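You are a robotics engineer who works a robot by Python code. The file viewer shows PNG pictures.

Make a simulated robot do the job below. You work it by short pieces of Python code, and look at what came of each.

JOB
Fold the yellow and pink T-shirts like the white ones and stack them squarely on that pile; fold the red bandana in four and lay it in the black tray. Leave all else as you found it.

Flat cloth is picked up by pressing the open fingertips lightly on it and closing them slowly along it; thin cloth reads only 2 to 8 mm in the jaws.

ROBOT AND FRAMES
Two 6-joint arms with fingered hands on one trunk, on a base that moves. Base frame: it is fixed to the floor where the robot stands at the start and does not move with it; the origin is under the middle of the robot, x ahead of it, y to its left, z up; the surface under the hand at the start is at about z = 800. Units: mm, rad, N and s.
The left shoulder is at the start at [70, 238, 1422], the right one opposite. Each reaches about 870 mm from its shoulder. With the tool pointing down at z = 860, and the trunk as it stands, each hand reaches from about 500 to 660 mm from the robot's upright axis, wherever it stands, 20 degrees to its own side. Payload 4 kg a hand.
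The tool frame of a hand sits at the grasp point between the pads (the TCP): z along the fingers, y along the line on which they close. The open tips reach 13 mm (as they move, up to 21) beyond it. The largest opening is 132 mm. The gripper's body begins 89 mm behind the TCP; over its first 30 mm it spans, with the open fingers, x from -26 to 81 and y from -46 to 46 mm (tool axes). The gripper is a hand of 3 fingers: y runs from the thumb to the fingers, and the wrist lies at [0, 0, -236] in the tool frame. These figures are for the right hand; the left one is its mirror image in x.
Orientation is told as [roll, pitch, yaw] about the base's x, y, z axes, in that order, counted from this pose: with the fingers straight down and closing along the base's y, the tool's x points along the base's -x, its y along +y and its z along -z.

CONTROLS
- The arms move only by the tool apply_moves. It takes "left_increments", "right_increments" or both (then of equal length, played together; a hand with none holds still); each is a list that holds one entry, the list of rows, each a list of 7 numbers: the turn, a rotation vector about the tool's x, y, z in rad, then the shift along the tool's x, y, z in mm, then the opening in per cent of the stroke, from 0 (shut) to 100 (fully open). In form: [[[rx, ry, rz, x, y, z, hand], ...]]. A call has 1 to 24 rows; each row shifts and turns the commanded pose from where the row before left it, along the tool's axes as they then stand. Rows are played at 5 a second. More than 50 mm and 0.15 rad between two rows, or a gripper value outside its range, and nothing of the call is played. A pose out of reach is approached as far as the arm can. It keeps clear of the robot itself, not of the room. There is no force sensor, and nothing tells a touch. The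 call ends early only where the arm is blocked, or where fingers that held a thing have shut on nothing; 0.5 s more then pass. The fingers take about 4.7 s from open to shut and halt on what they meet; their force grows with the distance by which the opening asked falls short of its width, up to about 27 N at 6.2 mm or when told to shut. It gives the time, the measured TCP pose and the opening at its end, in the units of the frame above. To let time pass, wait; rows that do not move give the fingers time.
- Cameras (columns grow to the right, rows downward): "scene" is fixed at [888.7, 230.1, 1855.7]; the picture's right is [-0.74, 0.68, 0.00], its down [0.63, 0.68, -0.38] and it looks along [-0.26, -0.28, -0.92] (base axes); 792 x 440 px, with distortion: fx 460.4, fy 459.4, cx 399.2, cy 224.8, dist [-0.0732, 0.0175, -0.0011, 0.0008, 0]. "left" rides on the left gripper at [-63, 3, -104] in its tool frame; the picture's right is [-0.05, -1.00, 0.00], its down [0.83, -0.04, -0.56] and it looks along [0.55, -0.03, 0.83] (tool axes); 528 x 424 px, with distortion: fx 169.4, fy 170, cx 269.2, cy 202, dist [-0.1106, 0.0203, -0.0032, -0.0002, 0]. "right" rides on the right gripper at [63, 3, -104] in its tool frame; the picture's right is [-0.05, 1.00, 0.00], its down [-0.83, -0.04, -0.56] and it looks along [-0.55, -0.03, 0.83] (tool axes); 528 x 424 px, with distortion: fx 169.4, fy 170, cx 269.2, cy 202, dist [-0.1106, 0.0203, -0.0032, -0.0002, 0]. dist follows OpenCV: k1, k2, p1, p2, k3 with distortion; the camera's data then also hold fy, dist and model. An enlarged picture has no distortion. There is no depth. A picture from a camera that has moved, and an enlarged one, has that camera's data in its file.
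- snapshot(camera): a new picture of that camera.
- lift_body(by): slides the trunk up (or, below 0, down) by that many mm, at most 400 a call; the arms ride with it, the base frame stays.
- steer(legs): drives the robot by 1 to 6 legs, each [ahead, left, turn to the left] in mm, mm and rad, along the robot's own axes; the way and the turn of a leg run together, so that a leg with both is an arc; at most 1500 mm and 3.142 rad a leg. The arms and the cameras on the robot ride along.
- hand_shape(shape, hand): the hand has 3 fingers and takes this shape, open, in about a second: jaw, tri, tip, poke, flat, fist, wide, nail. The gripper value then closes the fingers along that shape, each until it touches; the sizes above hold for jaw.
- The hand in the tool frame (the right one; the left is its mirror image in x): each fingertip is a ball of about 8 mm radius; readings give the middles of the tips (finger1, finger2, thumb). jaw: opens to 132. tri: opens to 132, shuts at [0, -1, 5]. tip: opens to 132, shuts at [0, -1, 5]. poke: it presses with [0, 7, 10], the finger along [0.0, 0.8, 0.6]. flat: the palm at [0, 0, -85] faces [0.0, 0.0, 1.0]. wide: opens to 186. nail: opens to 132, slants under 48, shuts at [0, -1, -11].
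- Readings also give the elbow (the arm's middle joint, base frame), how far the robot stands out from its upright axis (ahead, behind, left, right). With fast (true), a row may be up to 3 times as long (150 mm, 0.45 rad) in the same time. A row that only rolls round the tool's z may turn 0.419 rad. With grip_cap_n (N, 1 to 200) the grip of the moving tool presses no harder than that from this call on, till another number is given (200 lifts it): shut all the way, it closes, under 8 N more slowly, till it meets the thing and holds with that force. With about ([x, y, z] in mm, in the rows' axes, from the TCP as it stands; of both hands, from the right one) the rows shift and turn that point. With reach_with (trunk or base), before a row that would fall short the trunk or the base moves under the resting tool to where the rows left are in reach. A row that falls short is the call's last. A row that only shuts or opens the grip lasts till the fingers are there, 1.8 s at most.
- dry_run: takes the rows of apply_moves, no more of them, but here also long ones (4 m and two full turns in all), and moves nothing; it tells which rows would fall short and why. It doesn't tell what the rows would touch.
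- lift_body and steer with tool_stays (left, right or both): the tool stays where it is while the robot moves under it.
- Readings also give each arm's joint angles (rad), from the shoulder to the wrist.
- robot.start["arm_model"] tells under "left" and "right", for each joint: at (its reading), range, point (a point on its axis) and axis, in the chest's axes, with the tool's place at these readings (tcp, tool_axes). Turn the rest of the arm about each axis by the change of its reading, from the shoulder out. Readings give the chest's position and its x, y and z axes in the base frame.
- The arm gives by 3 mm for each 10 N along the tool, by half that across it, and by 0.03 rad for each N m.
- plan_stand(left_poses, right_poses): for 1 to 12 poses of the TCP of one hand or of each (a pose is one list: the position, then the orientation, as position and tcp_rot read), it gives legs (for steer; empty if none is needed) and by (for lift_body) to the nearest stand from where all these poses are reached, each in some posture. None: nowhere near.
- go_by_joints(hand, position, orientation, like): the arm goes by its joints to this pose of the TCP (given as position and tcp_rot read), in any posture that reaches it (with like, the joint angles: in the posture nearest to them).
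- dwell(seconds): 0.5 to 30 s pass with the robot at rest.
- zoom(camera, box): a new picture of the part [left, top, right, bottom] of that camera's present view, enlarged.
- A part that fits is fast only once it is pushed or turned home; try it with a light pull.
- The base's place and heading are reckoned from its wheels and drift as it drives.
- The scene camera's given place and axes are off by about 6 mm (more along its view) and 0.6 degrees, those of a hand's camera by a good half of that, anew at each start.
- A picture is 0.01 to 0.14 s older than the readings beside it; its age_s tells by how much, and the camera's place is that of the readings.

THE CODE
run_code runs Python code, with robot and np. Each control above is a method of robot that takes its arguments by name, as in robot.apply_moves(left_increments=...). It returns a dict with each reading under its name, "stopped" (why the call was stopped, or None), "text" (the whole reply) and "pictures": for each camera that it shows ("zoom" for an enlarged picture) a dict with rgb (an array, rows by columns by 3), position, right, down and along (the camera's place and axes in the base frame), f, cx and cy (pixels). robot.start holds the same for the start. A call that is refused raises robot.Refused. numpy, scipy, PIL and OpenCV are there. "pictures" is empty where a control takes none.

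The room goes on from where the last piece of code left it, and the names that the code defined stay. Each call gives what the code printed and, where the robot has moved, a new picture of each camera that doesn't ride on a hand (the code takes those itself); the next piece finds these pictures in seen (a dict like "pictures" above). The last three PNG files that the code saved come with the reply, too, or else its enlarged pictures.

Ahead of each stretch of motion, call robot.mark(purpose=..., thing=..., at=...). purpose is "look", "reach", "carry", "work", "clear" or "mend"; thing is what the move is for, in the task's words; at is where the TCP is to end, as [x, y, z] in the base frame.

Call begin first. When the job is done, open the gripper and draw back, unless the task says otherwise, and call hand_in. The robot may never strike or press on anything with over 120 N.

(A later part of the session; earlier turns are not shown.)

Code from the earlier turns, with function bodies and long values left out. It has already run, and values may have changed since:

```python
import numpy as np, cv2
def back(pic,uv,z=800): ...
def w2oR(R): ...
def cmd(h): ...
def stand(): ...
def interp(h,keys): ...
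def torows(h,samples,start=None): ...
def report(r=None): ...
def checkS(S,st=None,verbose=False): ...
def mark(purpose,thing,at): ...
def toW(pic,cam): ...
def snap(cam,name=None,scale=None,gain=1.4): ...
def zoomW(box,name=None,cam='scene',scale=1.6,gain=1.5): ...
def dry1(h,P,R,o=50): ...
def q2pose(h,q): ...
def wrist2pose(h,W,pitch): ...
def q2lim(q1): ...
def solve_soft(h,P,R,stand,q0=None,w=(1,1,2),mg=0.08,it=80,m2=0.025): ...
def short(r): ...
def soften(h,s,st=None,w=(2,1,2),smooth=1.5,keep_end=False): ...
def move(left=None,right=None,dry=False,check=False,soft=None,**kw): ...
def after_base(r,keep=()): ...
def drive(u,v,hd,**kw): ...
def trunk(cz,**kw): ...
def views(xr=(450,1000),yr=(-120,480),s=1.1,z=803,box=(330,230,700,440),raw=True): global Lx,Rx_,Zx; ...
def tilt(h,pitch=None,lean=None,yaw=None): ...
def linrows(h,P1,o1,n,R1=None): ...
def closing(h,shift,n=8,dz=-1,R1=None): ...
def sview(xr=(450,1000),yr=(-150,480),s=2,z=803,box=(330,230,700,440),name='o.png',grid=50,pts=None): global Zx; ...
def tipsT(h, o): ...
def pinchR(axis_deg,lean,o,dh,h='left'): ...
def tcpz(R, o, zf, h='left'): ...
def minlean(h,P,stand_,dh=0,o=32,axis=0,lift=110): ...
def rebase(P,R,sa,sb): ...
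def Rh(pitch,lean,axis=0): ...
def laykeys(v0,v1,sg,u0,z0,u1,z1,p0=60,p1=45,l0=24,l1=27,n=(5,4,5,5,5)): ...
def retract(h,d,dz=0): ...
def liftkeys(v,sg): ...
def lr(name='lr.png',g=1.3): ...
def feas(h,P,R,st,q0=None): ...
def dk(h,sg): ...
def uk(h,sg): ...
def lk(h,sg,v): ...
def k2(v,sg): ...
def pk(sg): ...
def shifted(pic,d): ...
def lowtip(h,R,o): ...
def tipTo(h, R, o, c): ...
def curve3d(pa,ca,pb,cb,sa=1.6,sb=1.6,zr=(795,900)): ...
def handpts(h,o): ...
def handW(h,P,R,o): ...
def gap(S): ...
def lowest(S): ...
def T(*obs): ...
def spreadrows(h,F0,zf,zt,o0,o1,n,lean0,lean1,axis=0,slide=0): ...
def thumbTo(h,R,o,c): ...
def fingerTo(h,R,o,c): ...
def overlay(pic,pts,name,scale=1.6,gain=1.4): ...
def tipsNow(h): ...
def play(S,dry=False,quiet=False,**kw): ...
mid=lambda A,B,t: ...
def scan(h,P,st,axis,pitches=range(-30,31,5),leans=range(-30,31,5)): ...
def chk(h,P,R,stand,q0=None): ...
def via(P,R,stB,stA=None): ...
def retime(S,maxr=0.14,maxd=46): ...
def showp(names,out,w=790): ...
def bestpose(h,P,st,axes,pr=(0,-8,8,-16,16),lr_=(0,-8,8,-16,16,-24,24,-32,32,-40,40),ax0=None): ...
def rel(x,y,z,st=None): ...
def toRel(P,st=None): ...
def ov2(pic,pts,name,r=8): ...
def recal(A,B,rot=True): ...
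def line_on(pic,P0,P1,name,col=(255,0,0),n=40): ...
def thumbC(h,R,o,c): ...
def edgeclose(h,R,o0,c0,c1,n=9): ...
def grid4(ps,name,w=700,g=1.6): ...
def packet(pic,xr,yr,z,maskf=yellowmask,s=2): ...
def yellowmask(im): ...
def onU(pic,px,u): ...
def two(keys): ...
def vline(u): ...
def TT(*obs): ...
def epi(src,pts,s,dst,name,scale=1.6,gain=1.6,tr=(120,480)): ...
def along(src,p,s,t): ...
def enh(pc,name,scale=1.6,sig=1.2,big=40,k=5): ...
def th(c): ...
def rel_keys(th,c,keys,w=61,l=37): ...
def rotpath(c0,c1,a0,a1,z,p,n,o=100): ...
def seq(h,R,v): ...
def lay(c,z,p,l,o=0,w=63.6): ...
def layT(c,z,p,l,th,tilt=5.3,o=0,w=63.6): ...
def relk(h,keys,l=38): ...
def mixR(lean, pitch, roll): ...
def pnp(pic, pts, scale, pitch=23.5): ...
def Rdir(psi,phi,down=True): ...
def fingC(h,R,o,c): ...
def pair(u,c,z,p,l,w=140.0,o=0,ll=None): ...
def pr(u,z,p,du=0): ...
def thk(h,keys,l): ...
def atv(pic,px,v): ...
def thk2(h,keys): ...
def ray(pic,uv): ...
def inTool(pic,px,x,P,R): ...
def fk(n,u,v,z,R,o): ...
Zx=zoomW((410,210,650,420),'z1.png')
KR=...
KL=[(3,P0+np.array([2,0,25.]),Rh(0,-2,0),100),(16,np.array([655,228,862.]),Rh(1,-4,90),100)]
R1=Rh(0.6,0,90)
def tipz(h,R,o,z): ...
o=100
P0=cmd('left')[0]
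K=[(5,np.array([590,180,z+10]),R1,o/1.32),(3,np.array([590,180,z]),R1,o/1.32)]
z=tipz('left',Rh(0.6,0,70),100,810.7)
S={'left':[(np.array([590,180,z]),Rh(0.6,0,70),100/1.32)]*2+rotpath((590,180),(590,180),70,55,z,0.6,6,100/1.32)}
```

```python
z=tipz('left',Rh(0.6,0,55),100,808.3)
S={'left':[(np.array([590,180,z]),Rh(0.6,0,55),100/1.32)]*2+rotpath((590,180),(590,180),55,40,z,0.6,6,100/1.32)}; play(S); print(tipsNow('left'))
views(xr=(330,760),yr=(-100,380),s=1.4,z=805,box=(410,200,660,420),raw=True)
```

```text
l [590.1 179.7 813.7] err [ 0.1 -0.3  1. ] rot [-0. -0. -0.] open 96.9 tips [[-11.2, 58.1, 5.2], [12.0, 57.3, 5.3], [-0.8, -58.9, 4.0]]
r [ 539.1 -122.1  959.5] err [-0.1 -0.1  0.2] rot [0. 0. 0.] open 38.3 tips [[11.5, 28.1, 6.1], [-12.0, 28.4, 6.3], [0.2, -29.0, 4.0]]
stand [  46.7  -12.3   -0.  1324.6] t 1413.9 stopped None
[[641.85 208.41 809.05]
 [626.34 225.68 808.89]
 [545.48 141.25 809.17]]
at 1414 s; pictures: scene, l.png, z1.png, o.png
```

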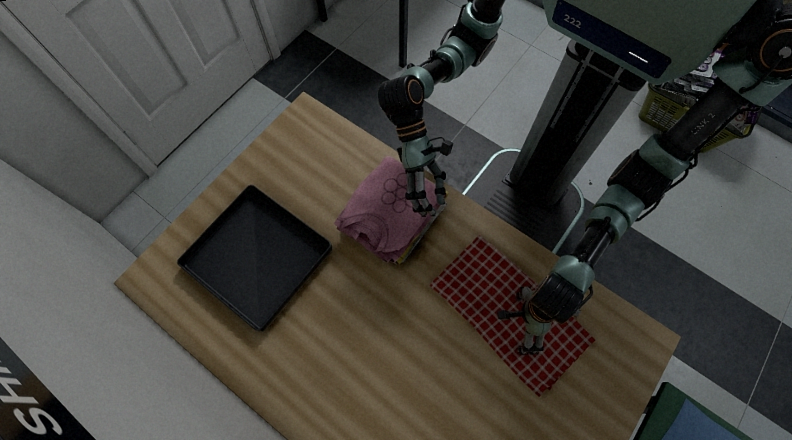

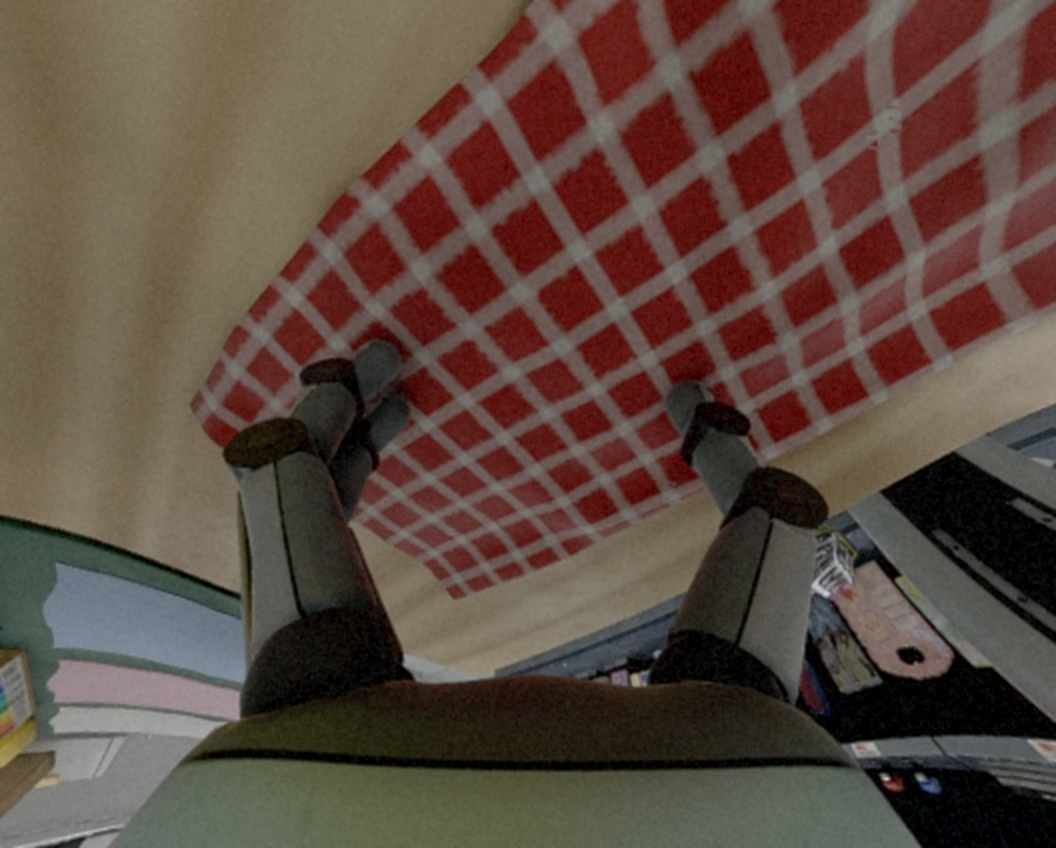

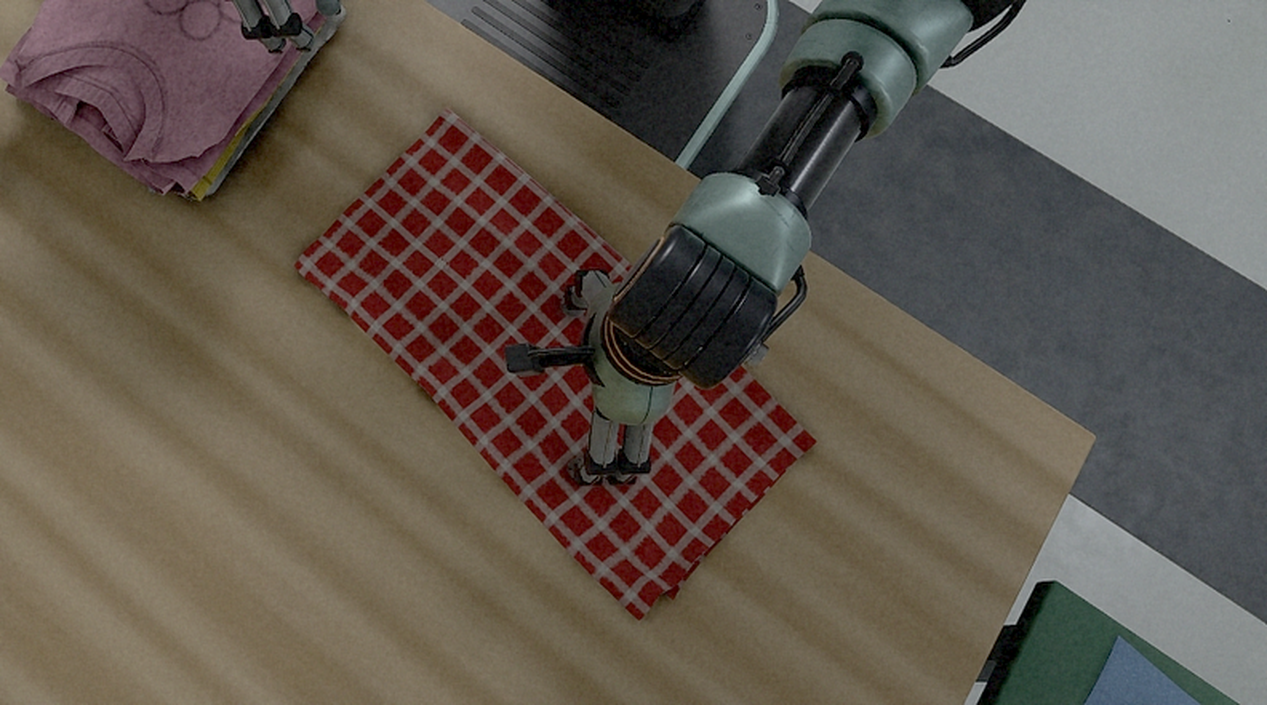

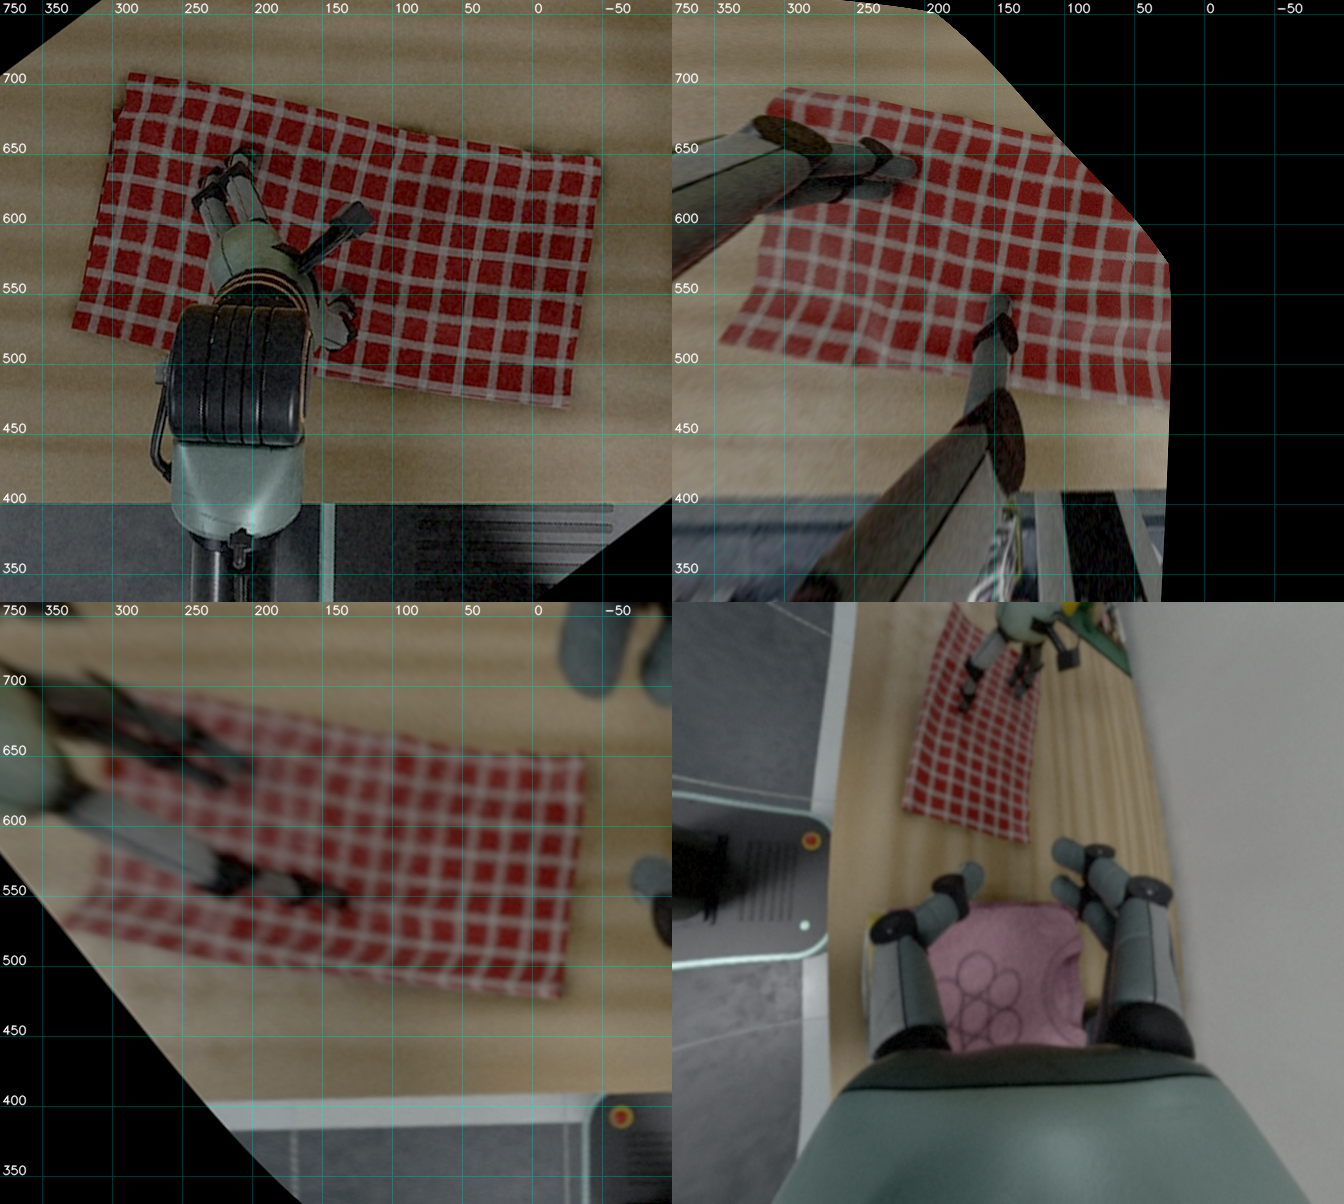

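```python
z=tipz('left',Rh(0.6,0,40),100,807.5)
S={'left':[(np.array([590,180,z]),Rh(0.6,0,40),100/1.32)]+rotpath((590,180),(592,180),40,-20,z,0.6,18,100/1.32)}; checkS(S); play(S); print(tipsNow('left'))
views(xr=(330,760),yr=(-100,380),s=1.4,z=805,box=(410,200,660,420),raw=False)
```

```text
left rows 19 max step 0.8 0.075 max dq 0.08 margin (np.float64(0.07), 6, [0.41, -0.1, 0.0, 1.26, -0.1, -1.66, 0.43])
l [591.  179.3 813.5] err [-1.  -0.7  1.6] rot [ 0.  0. -0.] open 99.1 tips [[-11.2, 58.1, 5.2], [12.0, 57.3, 5.3], [-0.8, -58.9, 4.0]]
r [ 538.6 -122.3  959.7] err [-0.6 -0.3  0.4] rot [0. 0. 0.] open 38.3 tips [[11.5, 28.1, 6.1], [-12.0, 28.4, 6.3], [0.2, -29.0, 4.0]]
stand [  46.7  -12.3   -0.  1324.6] t 1418.2 stopped None
[[641.82 148.91 808.79]
 [649.02 170.98 808.75]
 [535.46 198.77 808.97]]
at 1419 s; pictures: scene, z1.png, o.png
```

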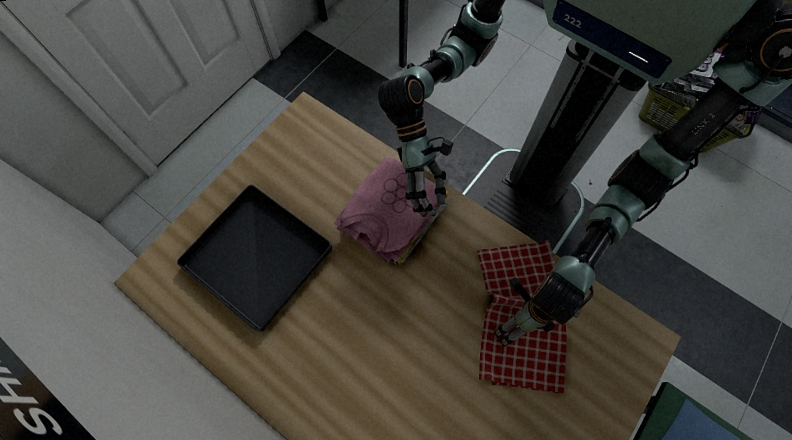

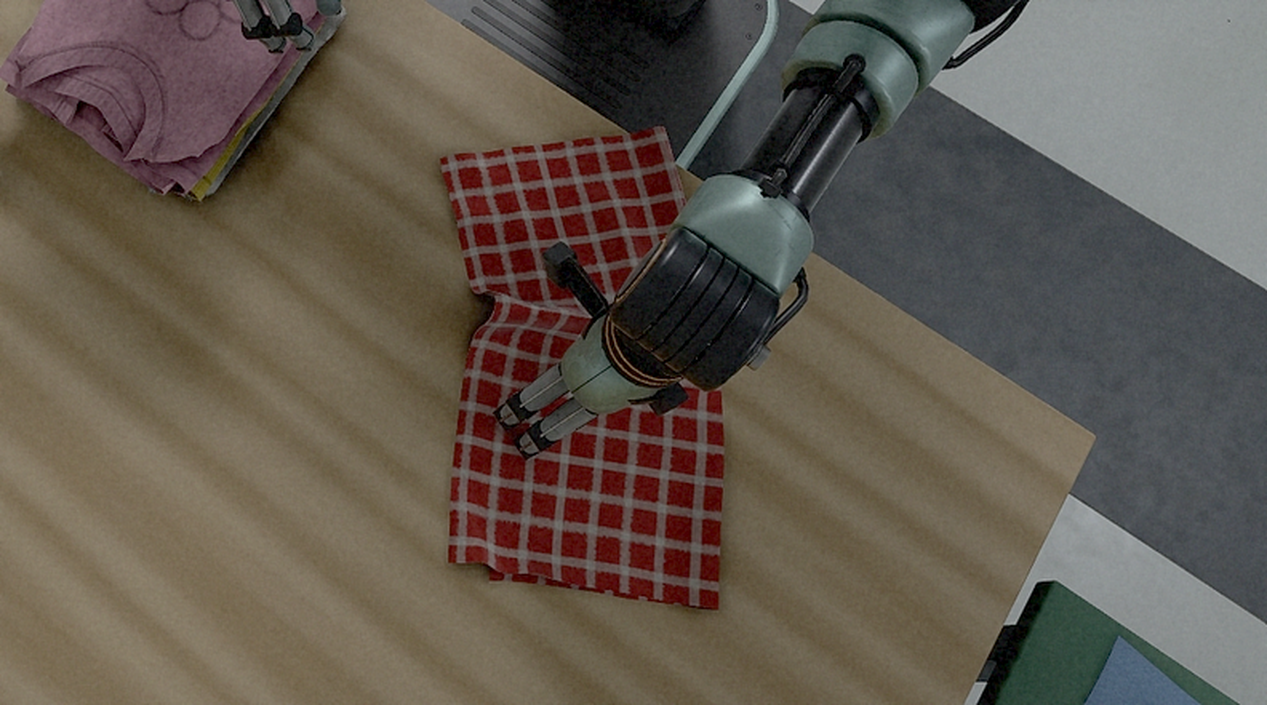

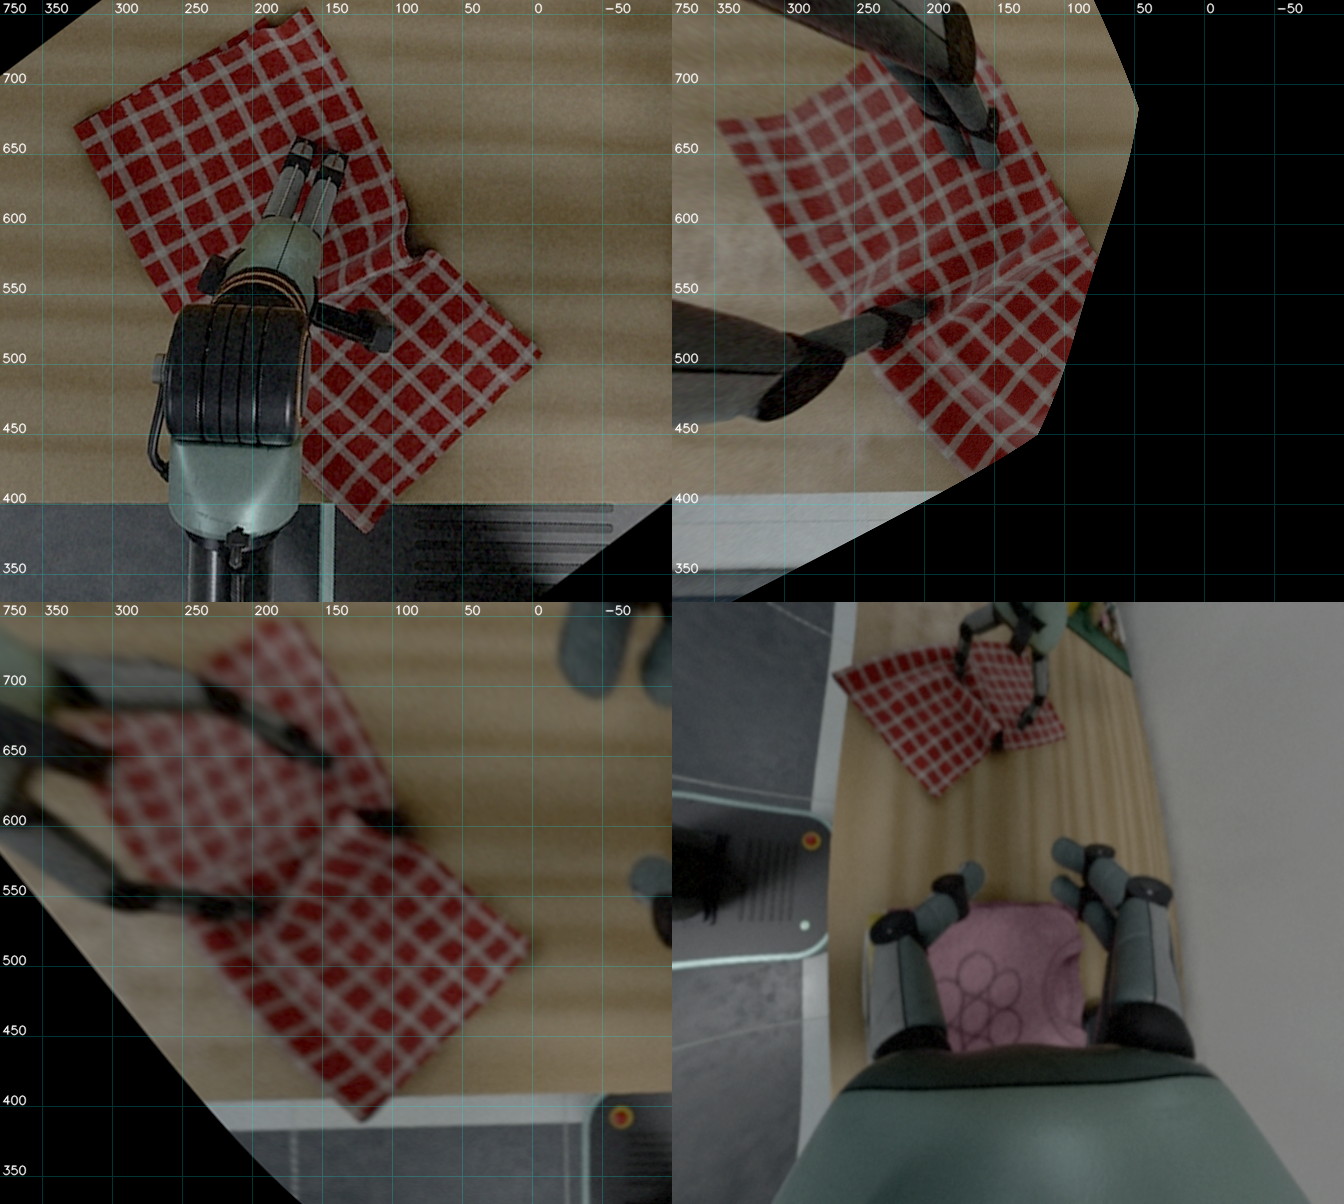

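```python
s2=[-20,150,-27,1324.6]
print([int(feas('left',(u,v,812),Rh(0.6,0,ax),s2)) for u,v,ax in ((496,110,-44),(470,135,-67),(440,160,-90),(440,150,-100))], np.round(chk('left',np.array([440,160,812.]),Rh(0.6,0,-90),s2)[2],2))
mark('reach','red bandana: near half of the strip',(496,110,812))
P0,R0=cmd('left')
S=move(left=[(4,P0+np.array([0,0,50.]),Rh(0.6,-3,-18),100/1.32)],check=True); play(S)
drive(-20,150,-27)
views(xr=(330,780),yr=(-100,380),s=1.4,z=805,box=(410,200,660,420),raw=False)
overlay(Zx,list(tipsNow('left')),'ov.png')
```

```text
[1, 1, 1, 1] [1.12 0.09 9.   0.68 2.81 0.21 1.89]
left rows 4 max step 15.7 0.02 max dq 0.05 margin (np.float64(0.08), 0, [0.42, -0.09, 0.0, 1.28, -0.07, -1.69, -0.31])
l [591.3 180.3 862.3] err [-0.7  0.3  0.4] rot [ 0.01 -0.   -0.  ] open 99.4 tips [[-11.2, 58.1, 5.2], [12.0, 57.3, 5.3], [-0.8, -58.9, 4.0]]
r [ 539.  -121.8  959.6] err [-0.1  0.2  0.3] rot [0. 0. 0.] open 38.3 tips [[11.5, 28.1, 6.1], [-12.0, 28.4, 6.3], [0.2, -29.0, 4.0]]
stand [  46.7  -12.3   -0.  1324.5] t 1419.8 stopped None
l [550.2  74.8 862.1] err [0. 0. 0.] rot [0. 0. 0.] open 99.4 tips [[-11.2, 58.1, 5.2], [12.0, 57.3, 5.3], [-0.8, -58.9, 4.0]]
r [ 366.6 -170.6  959.4] err [0. 0. 0.] rot [0. 0. 0.] open 38.3 tips [[11.5, 28.1, 6.1], [-12.0, 28.4, 6.3], [0.2, -29.0, 4.0]]
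stand [ -19.6  152.1  -26.6 1324.6] t 1422.2 stopped None
at 1422 s; pictures: scene, z1.png, o.png, ov.png
```

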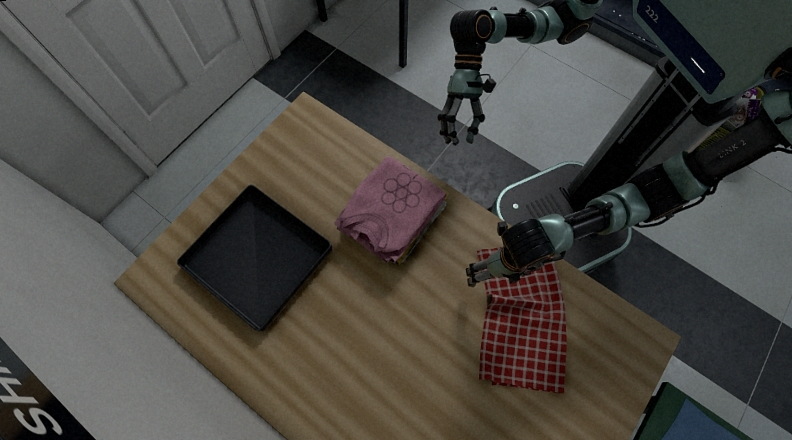

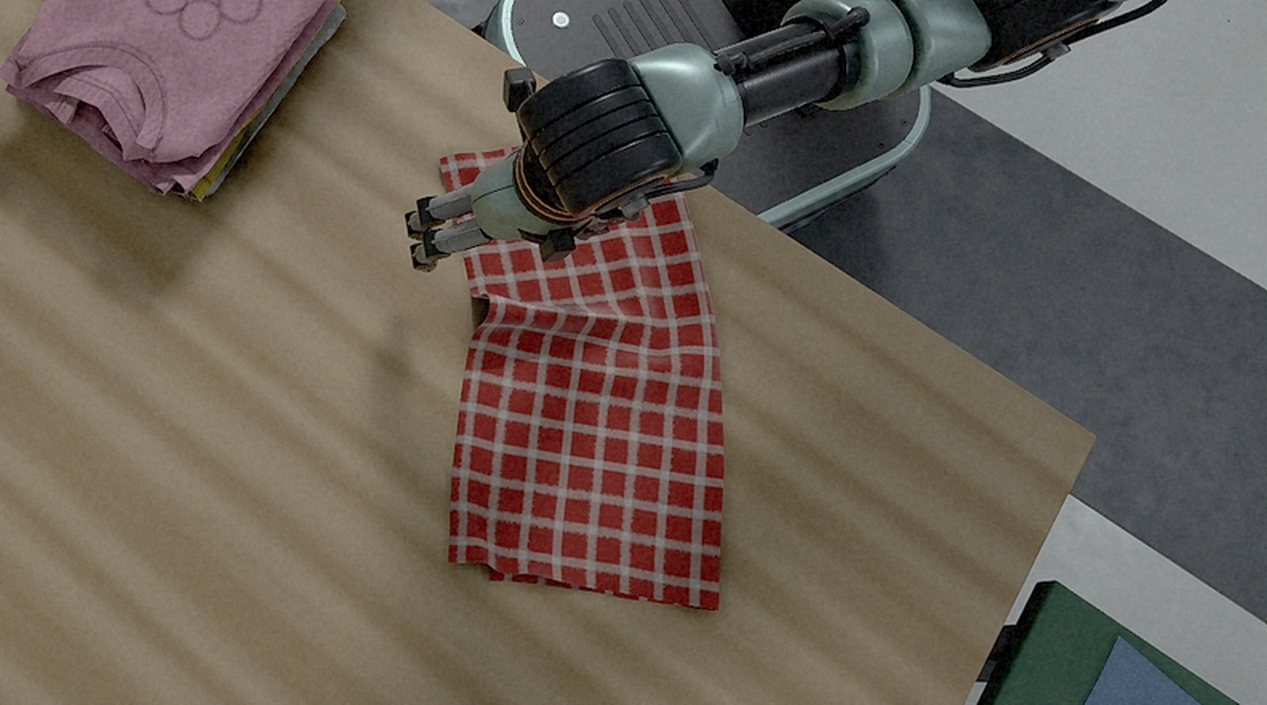

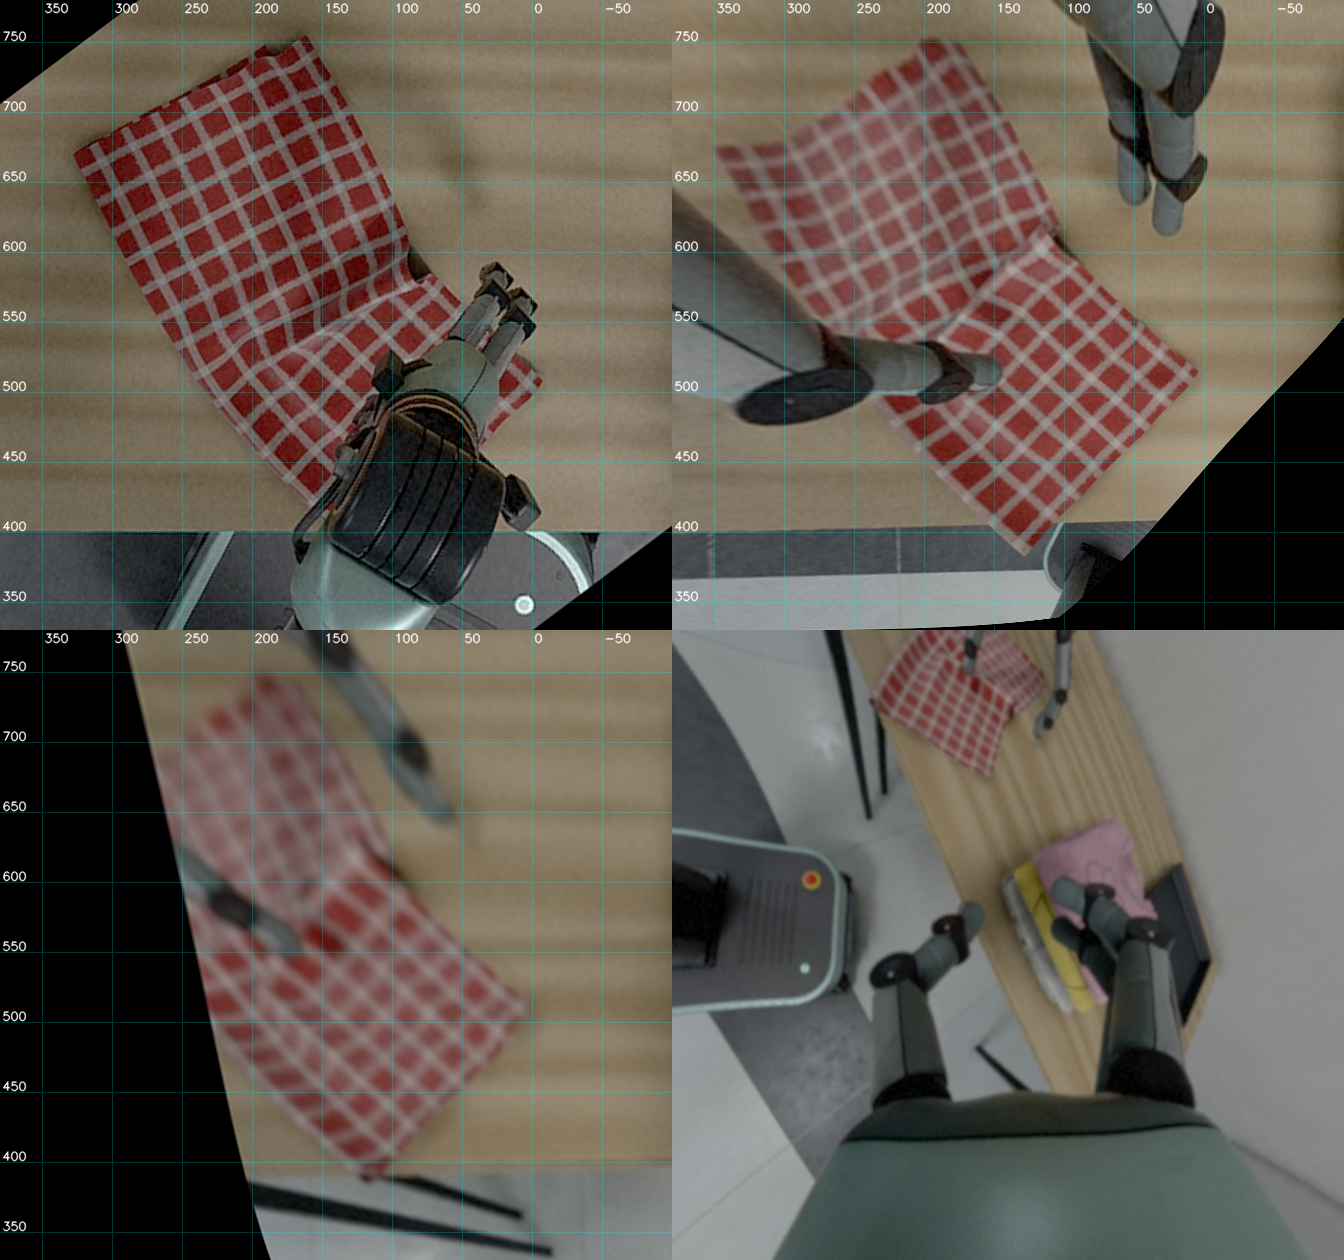

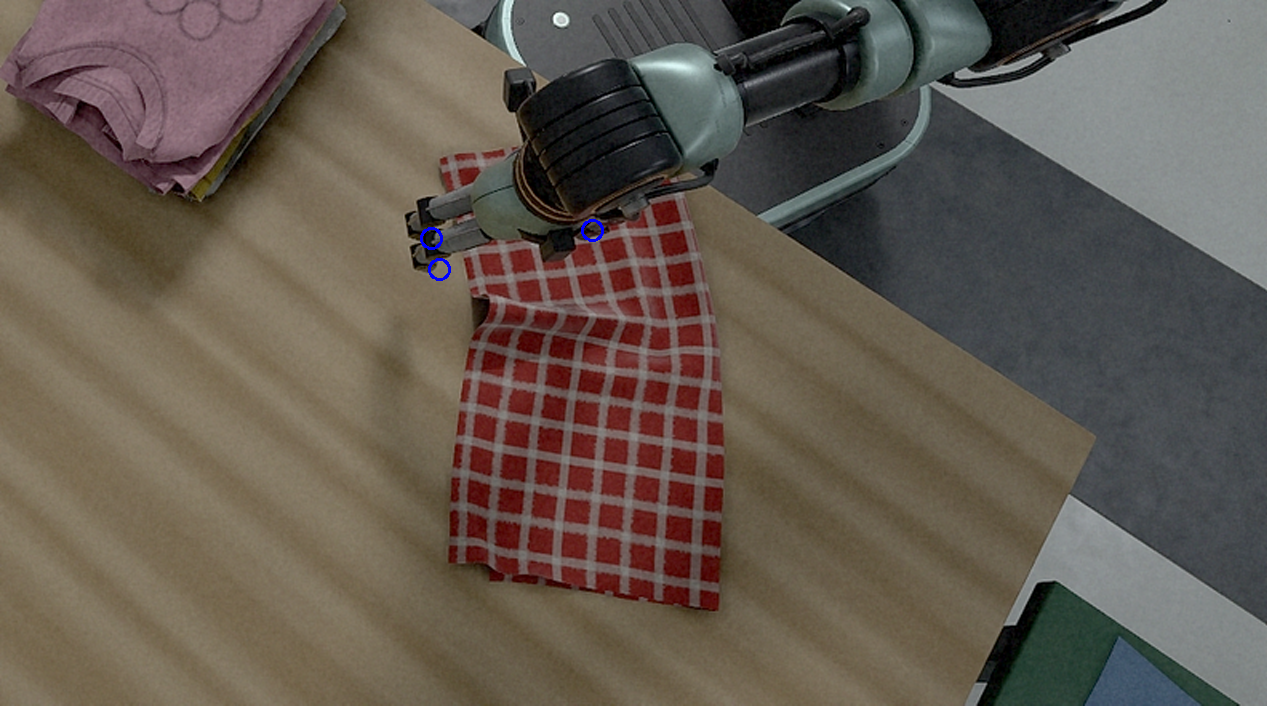

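```python
b=zoomW((455,235,535,295),None,gain=1.8); overlay(b,list(tipsNow('left')),'ovl.png')
c=zoomW((425,95,505,155),None,gain=1.8); overlay(c,list(tipsNow('right')),'ovr.png')
```

```text
at 1422 s; pictures: ovl.png, ovr.png
```

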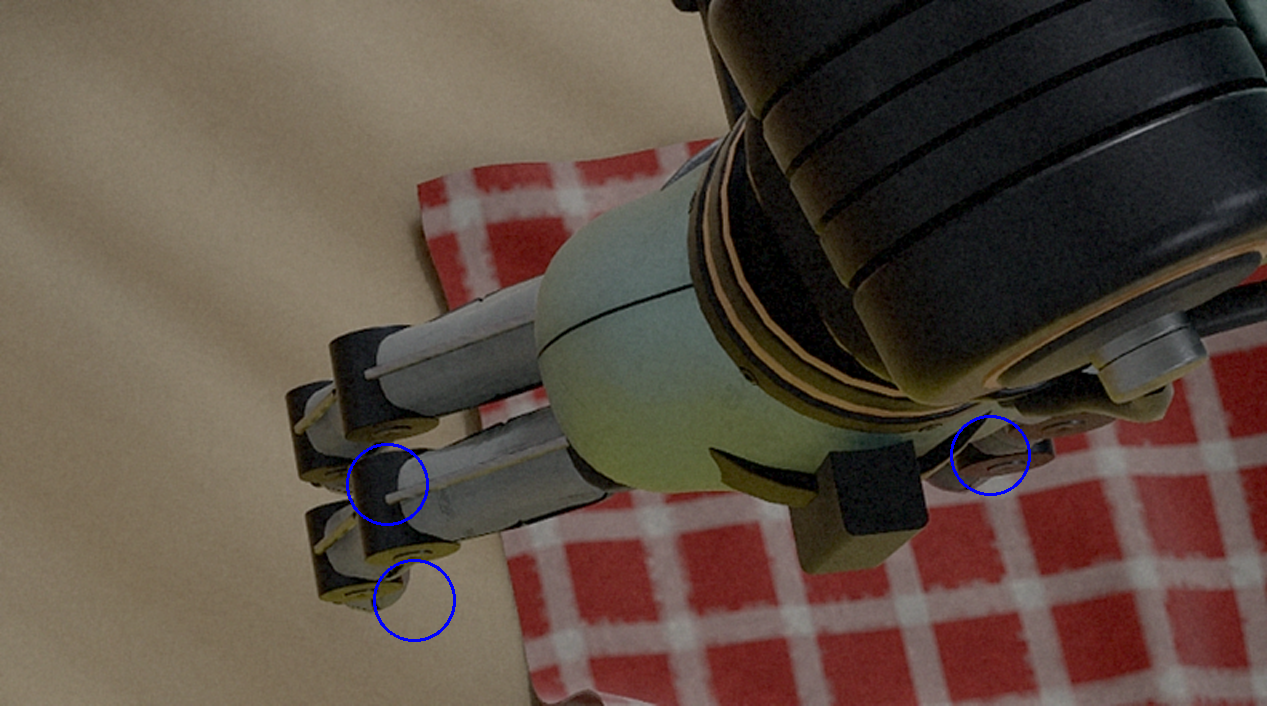

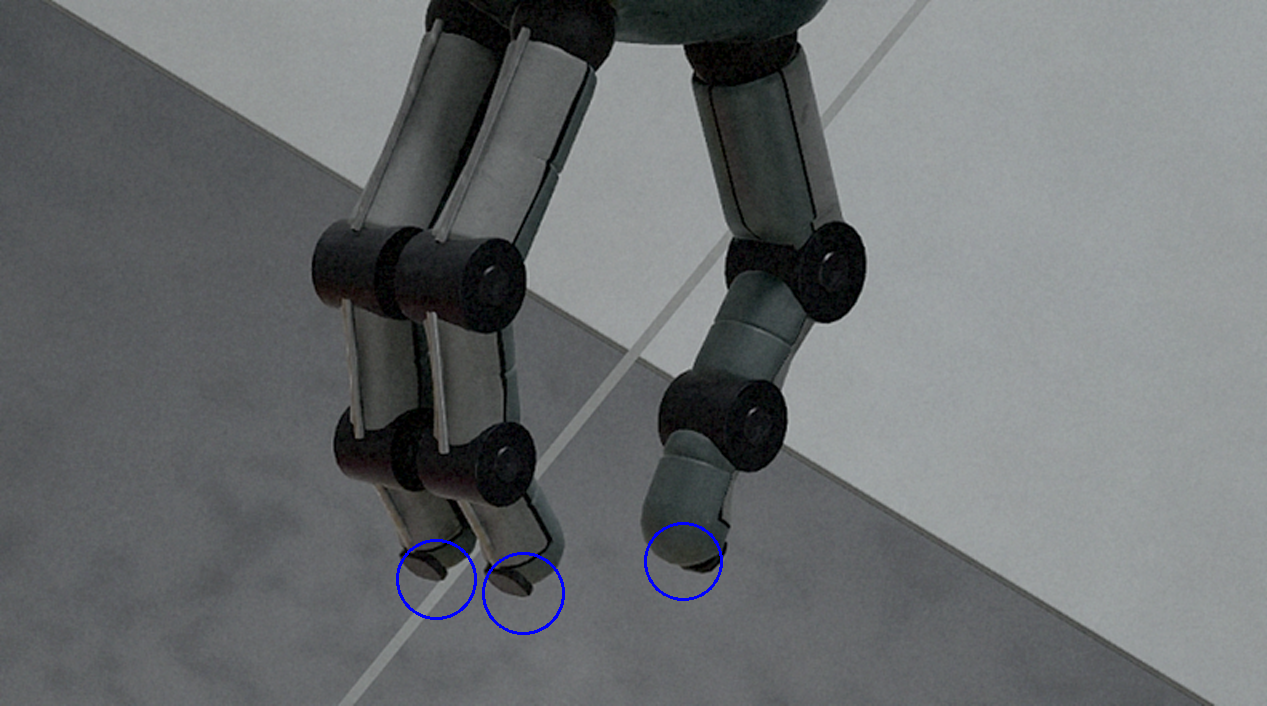

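```python
TL=tipsNow('left'); TR=tipsNow('right')
A=[TL[0],TL[1],TR[0],TR[1],TR[2]]
B=[back(b,np.array(p)/1.6,t[2])[0] for p,t in zip([(340,455),(368,572)],TL[:2])]+[back(c,np.array(p)/1.6,t[2])[0] for p,t in zip([(525,552),(438,537),(683,527)],TR)]
print(np.round(np.array(B)-np.array(A),1))
recal(A,B); print(stand(),cmd('left')[0],tipsNow('left'))
```

```text
[[  0.6 -10.5   0. ]
 [  0.6 -10.3   0. ]
 [ -8.   -4.9  -0. ]
 [ -8.2  -5.2  -0. ]
 [ -6.7  -4.6   0. ]]
recal -1.83 [-4.4 -7.1] res [[-1.3, -0.5], [-0.8, -1.2], [1.1, 0.1], [0.7, 0.4], [0.2, 1.2]]
(np.float64(-16.008568771282548), np.float64(160.2698228469467), np.float64(-28.449657345724574), 1324.6) [551.02  64.87 862.1 ] [[582.31  14.55 858.01]
 [598.72  30.93 856.81]
 [510.15 107.24 857.55]]
at 1422 s; pictures: none, as the robot has not moved
```

```python
o=100/1.32
z=tipz('left',Rh(0.6,0,-44),100,807.6)
K=[(6,np.array([487,100,z+14]),Rh(0.6,0,-44),o),(3,np.array([487,100,z]),Rh(0.6,0,-44),o)]
S=move(left=K,soft=True,check=True); print(lowest(S)); play(S)
mark('work','red bandana: turn strip square, end over the edge',(430,160,z))
S={'left':rotpath((487,100),(436,160),-44,-88,z,0.6,18,o)}; checkS(S); play(S); print(tipsNow('left'))
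views(xr=(330,780),yr=(-100,380),s=1.4,z=805,box=(410,200,660,420),raw=False)
```

```text
left rows 9 max step 18.2 0.013 max dq 0.06 margin (np.float64(0.03), 3, [0.24, -0.13, 0.0, 1.58, -0.09, -1.82, -0.28])
{'left': [845, 839, 833, 825, 818, 812, 807, 801, 798]}
l [487.   99.9 813.8] err [ 0.  -0.1  1.8] rot [-0.  0.  0.] open 99.4 tips [[-11.2, 58.1, 5.2], [12.0, 57.3, 5.3], [-0.8, -58.9, 4.0]]
r [ 359.4 -174.4  959.9] err [-0.4  0.2  0.5] rot [-0.  0.  0.] open 38.3 tips [[11.5, 28.1, 6.1], [-12.0, 28.4, 6.3], [0.2, -29.0, 4.0]]
stand [ -16.   160.3  -28.4 1324.7] t 1424.3 stopped None
left rows 18 max step 5.7 0.055 max dq 0.06 margin (np.float64(0.02), 2, [0.15, -0.14, 0.0, 1.62, -0.14, -1.76, -0.36])
l [436.2 160.  814. ] err [0.2 0.  2. ] rot [ 0.   -0.01  0.  ] open 100.2 tips [[-11.2, 58.1, 5.2], [11.9, 57.7, 4.6], [0.3, -58.2, 3.7]]
r [ 359.4 -174.4  959.7] err [-0.4  0.2  0.3] rot [-0.  0.  0.] open 38.3 tips [[11.5, 28.1, 6.1], [-12.0, 28.4, 6.3], [0.2, -29.0, 4.0]]
stand [ -16.   160.3  -28.4 1324.6] t 1428.4 stopped None
[[427.24 101.53 809.3 ]
 [450.31 102.79 810.06]
 [434.42 218.18 809.72]]
at 1429 s; pictures: scene, z1.png, o.png
```

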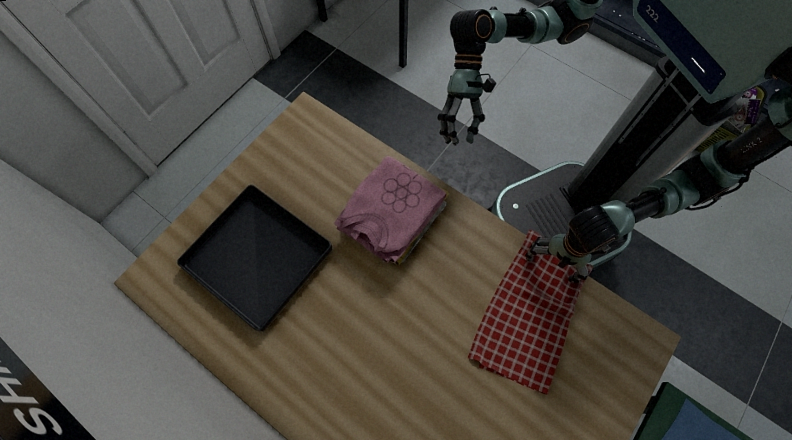

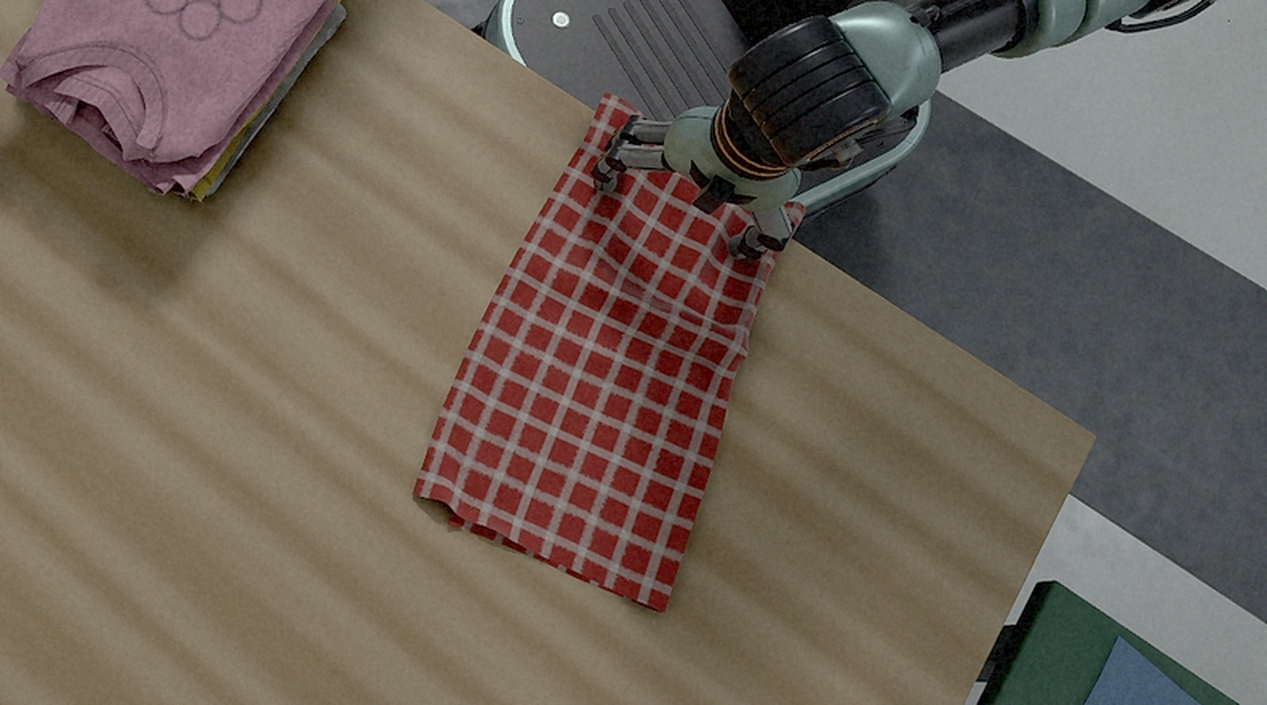

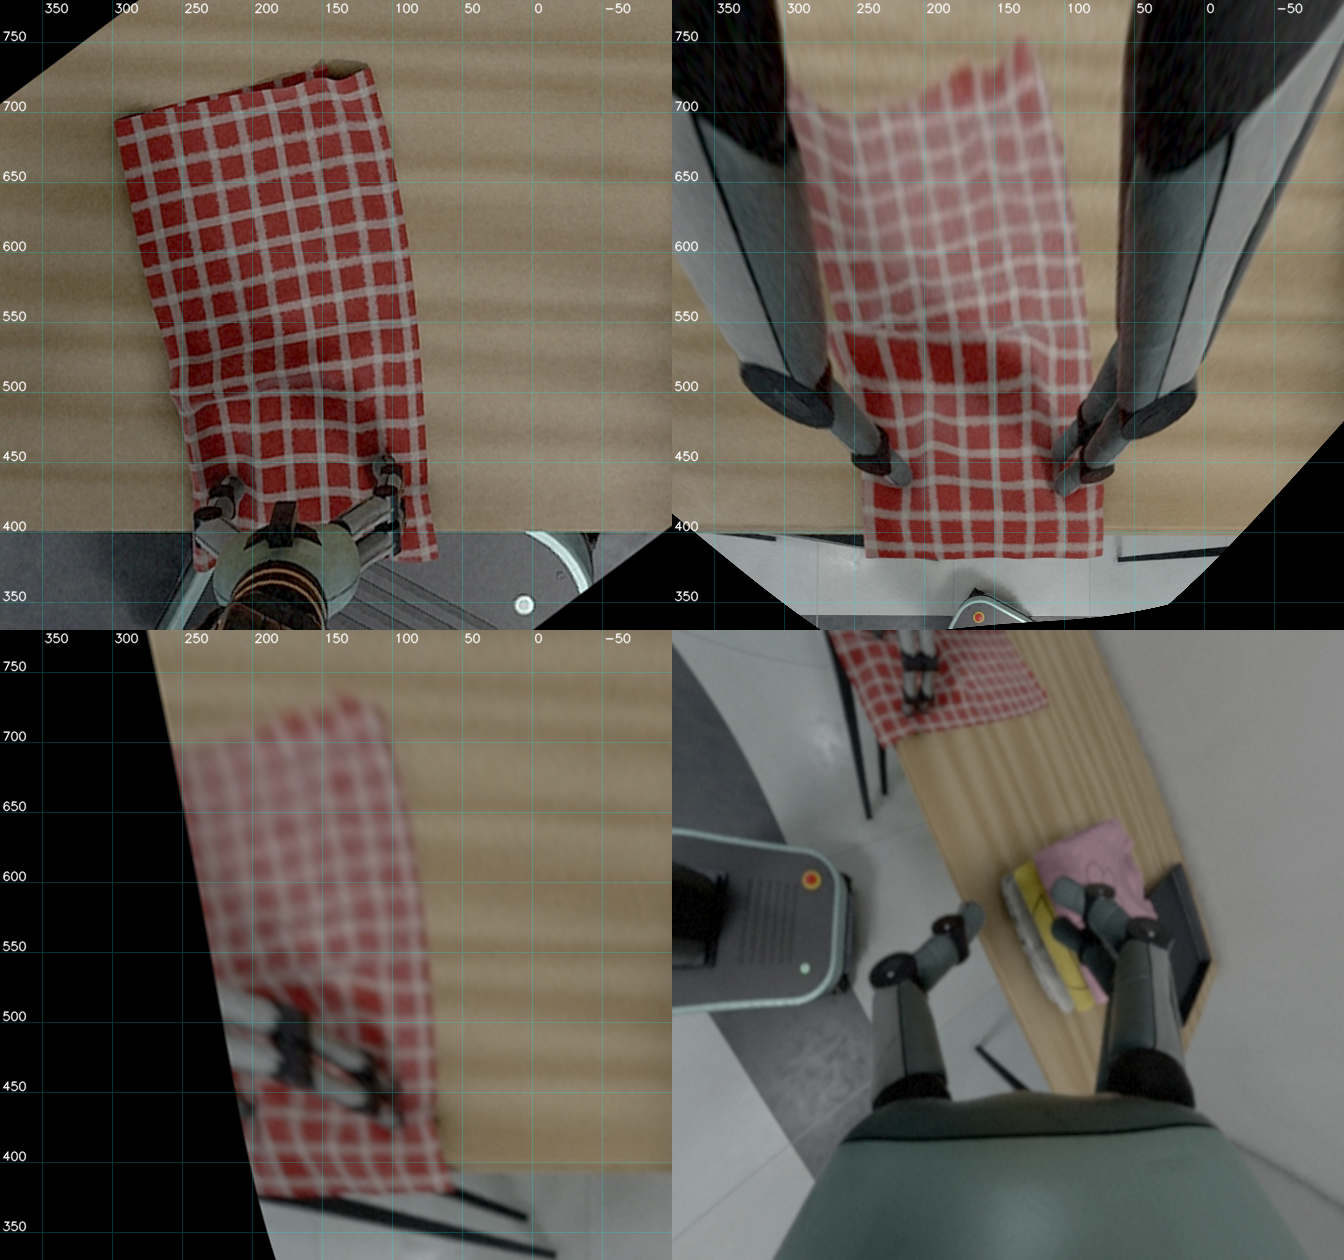

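```python
mark('work','red bandana: line strip up',(427,202,z))
S={'left':rotpath((436,160),(426,203),-88,-89,z,0.6,8,o)}; checkS(S); play(S); print(tipsNow('left'))
views(xr=(330,780),yr=(-100,380),s=1.4,z=805,box=(410,200,660,420),raw=False)
```

```text
left rows 8 max step 7.1 0.003 max dq 0.02 margin (np.float64(0.09), 0, [-0.06, -0.07, 0.0, 1.86, -0.06, -1.8, -1.06])
l [426.3 202.5 814.4] err [ 0.3 -0.5  2.4] rot [ 0.   -0.01 -0.  ] open 94.8 tips [[-12.2, 55.2, 5.1], [12.0, 54.4, 6.1], [-0.5, -53.9, 5.0]]
r [ 359.5 -174.4  959.7] err [-0.3  0.2  0.3] rot [-0.  0.  0.] open 38.3 tips [[11.5, 28.1, 6.1], [-12.0, 28.4, 6.3], [0.2, -29.0, 4.0]]
stand [ -16.   160.3  -28.4 1324.6] t 1430.6 stopped None
[[414.99 147.08 809.77]
 [439.18 148.26 808.93]
 [424.94 256.35 808.86]]
at 1431 s; pictures: scene, z1.png, o.png
```

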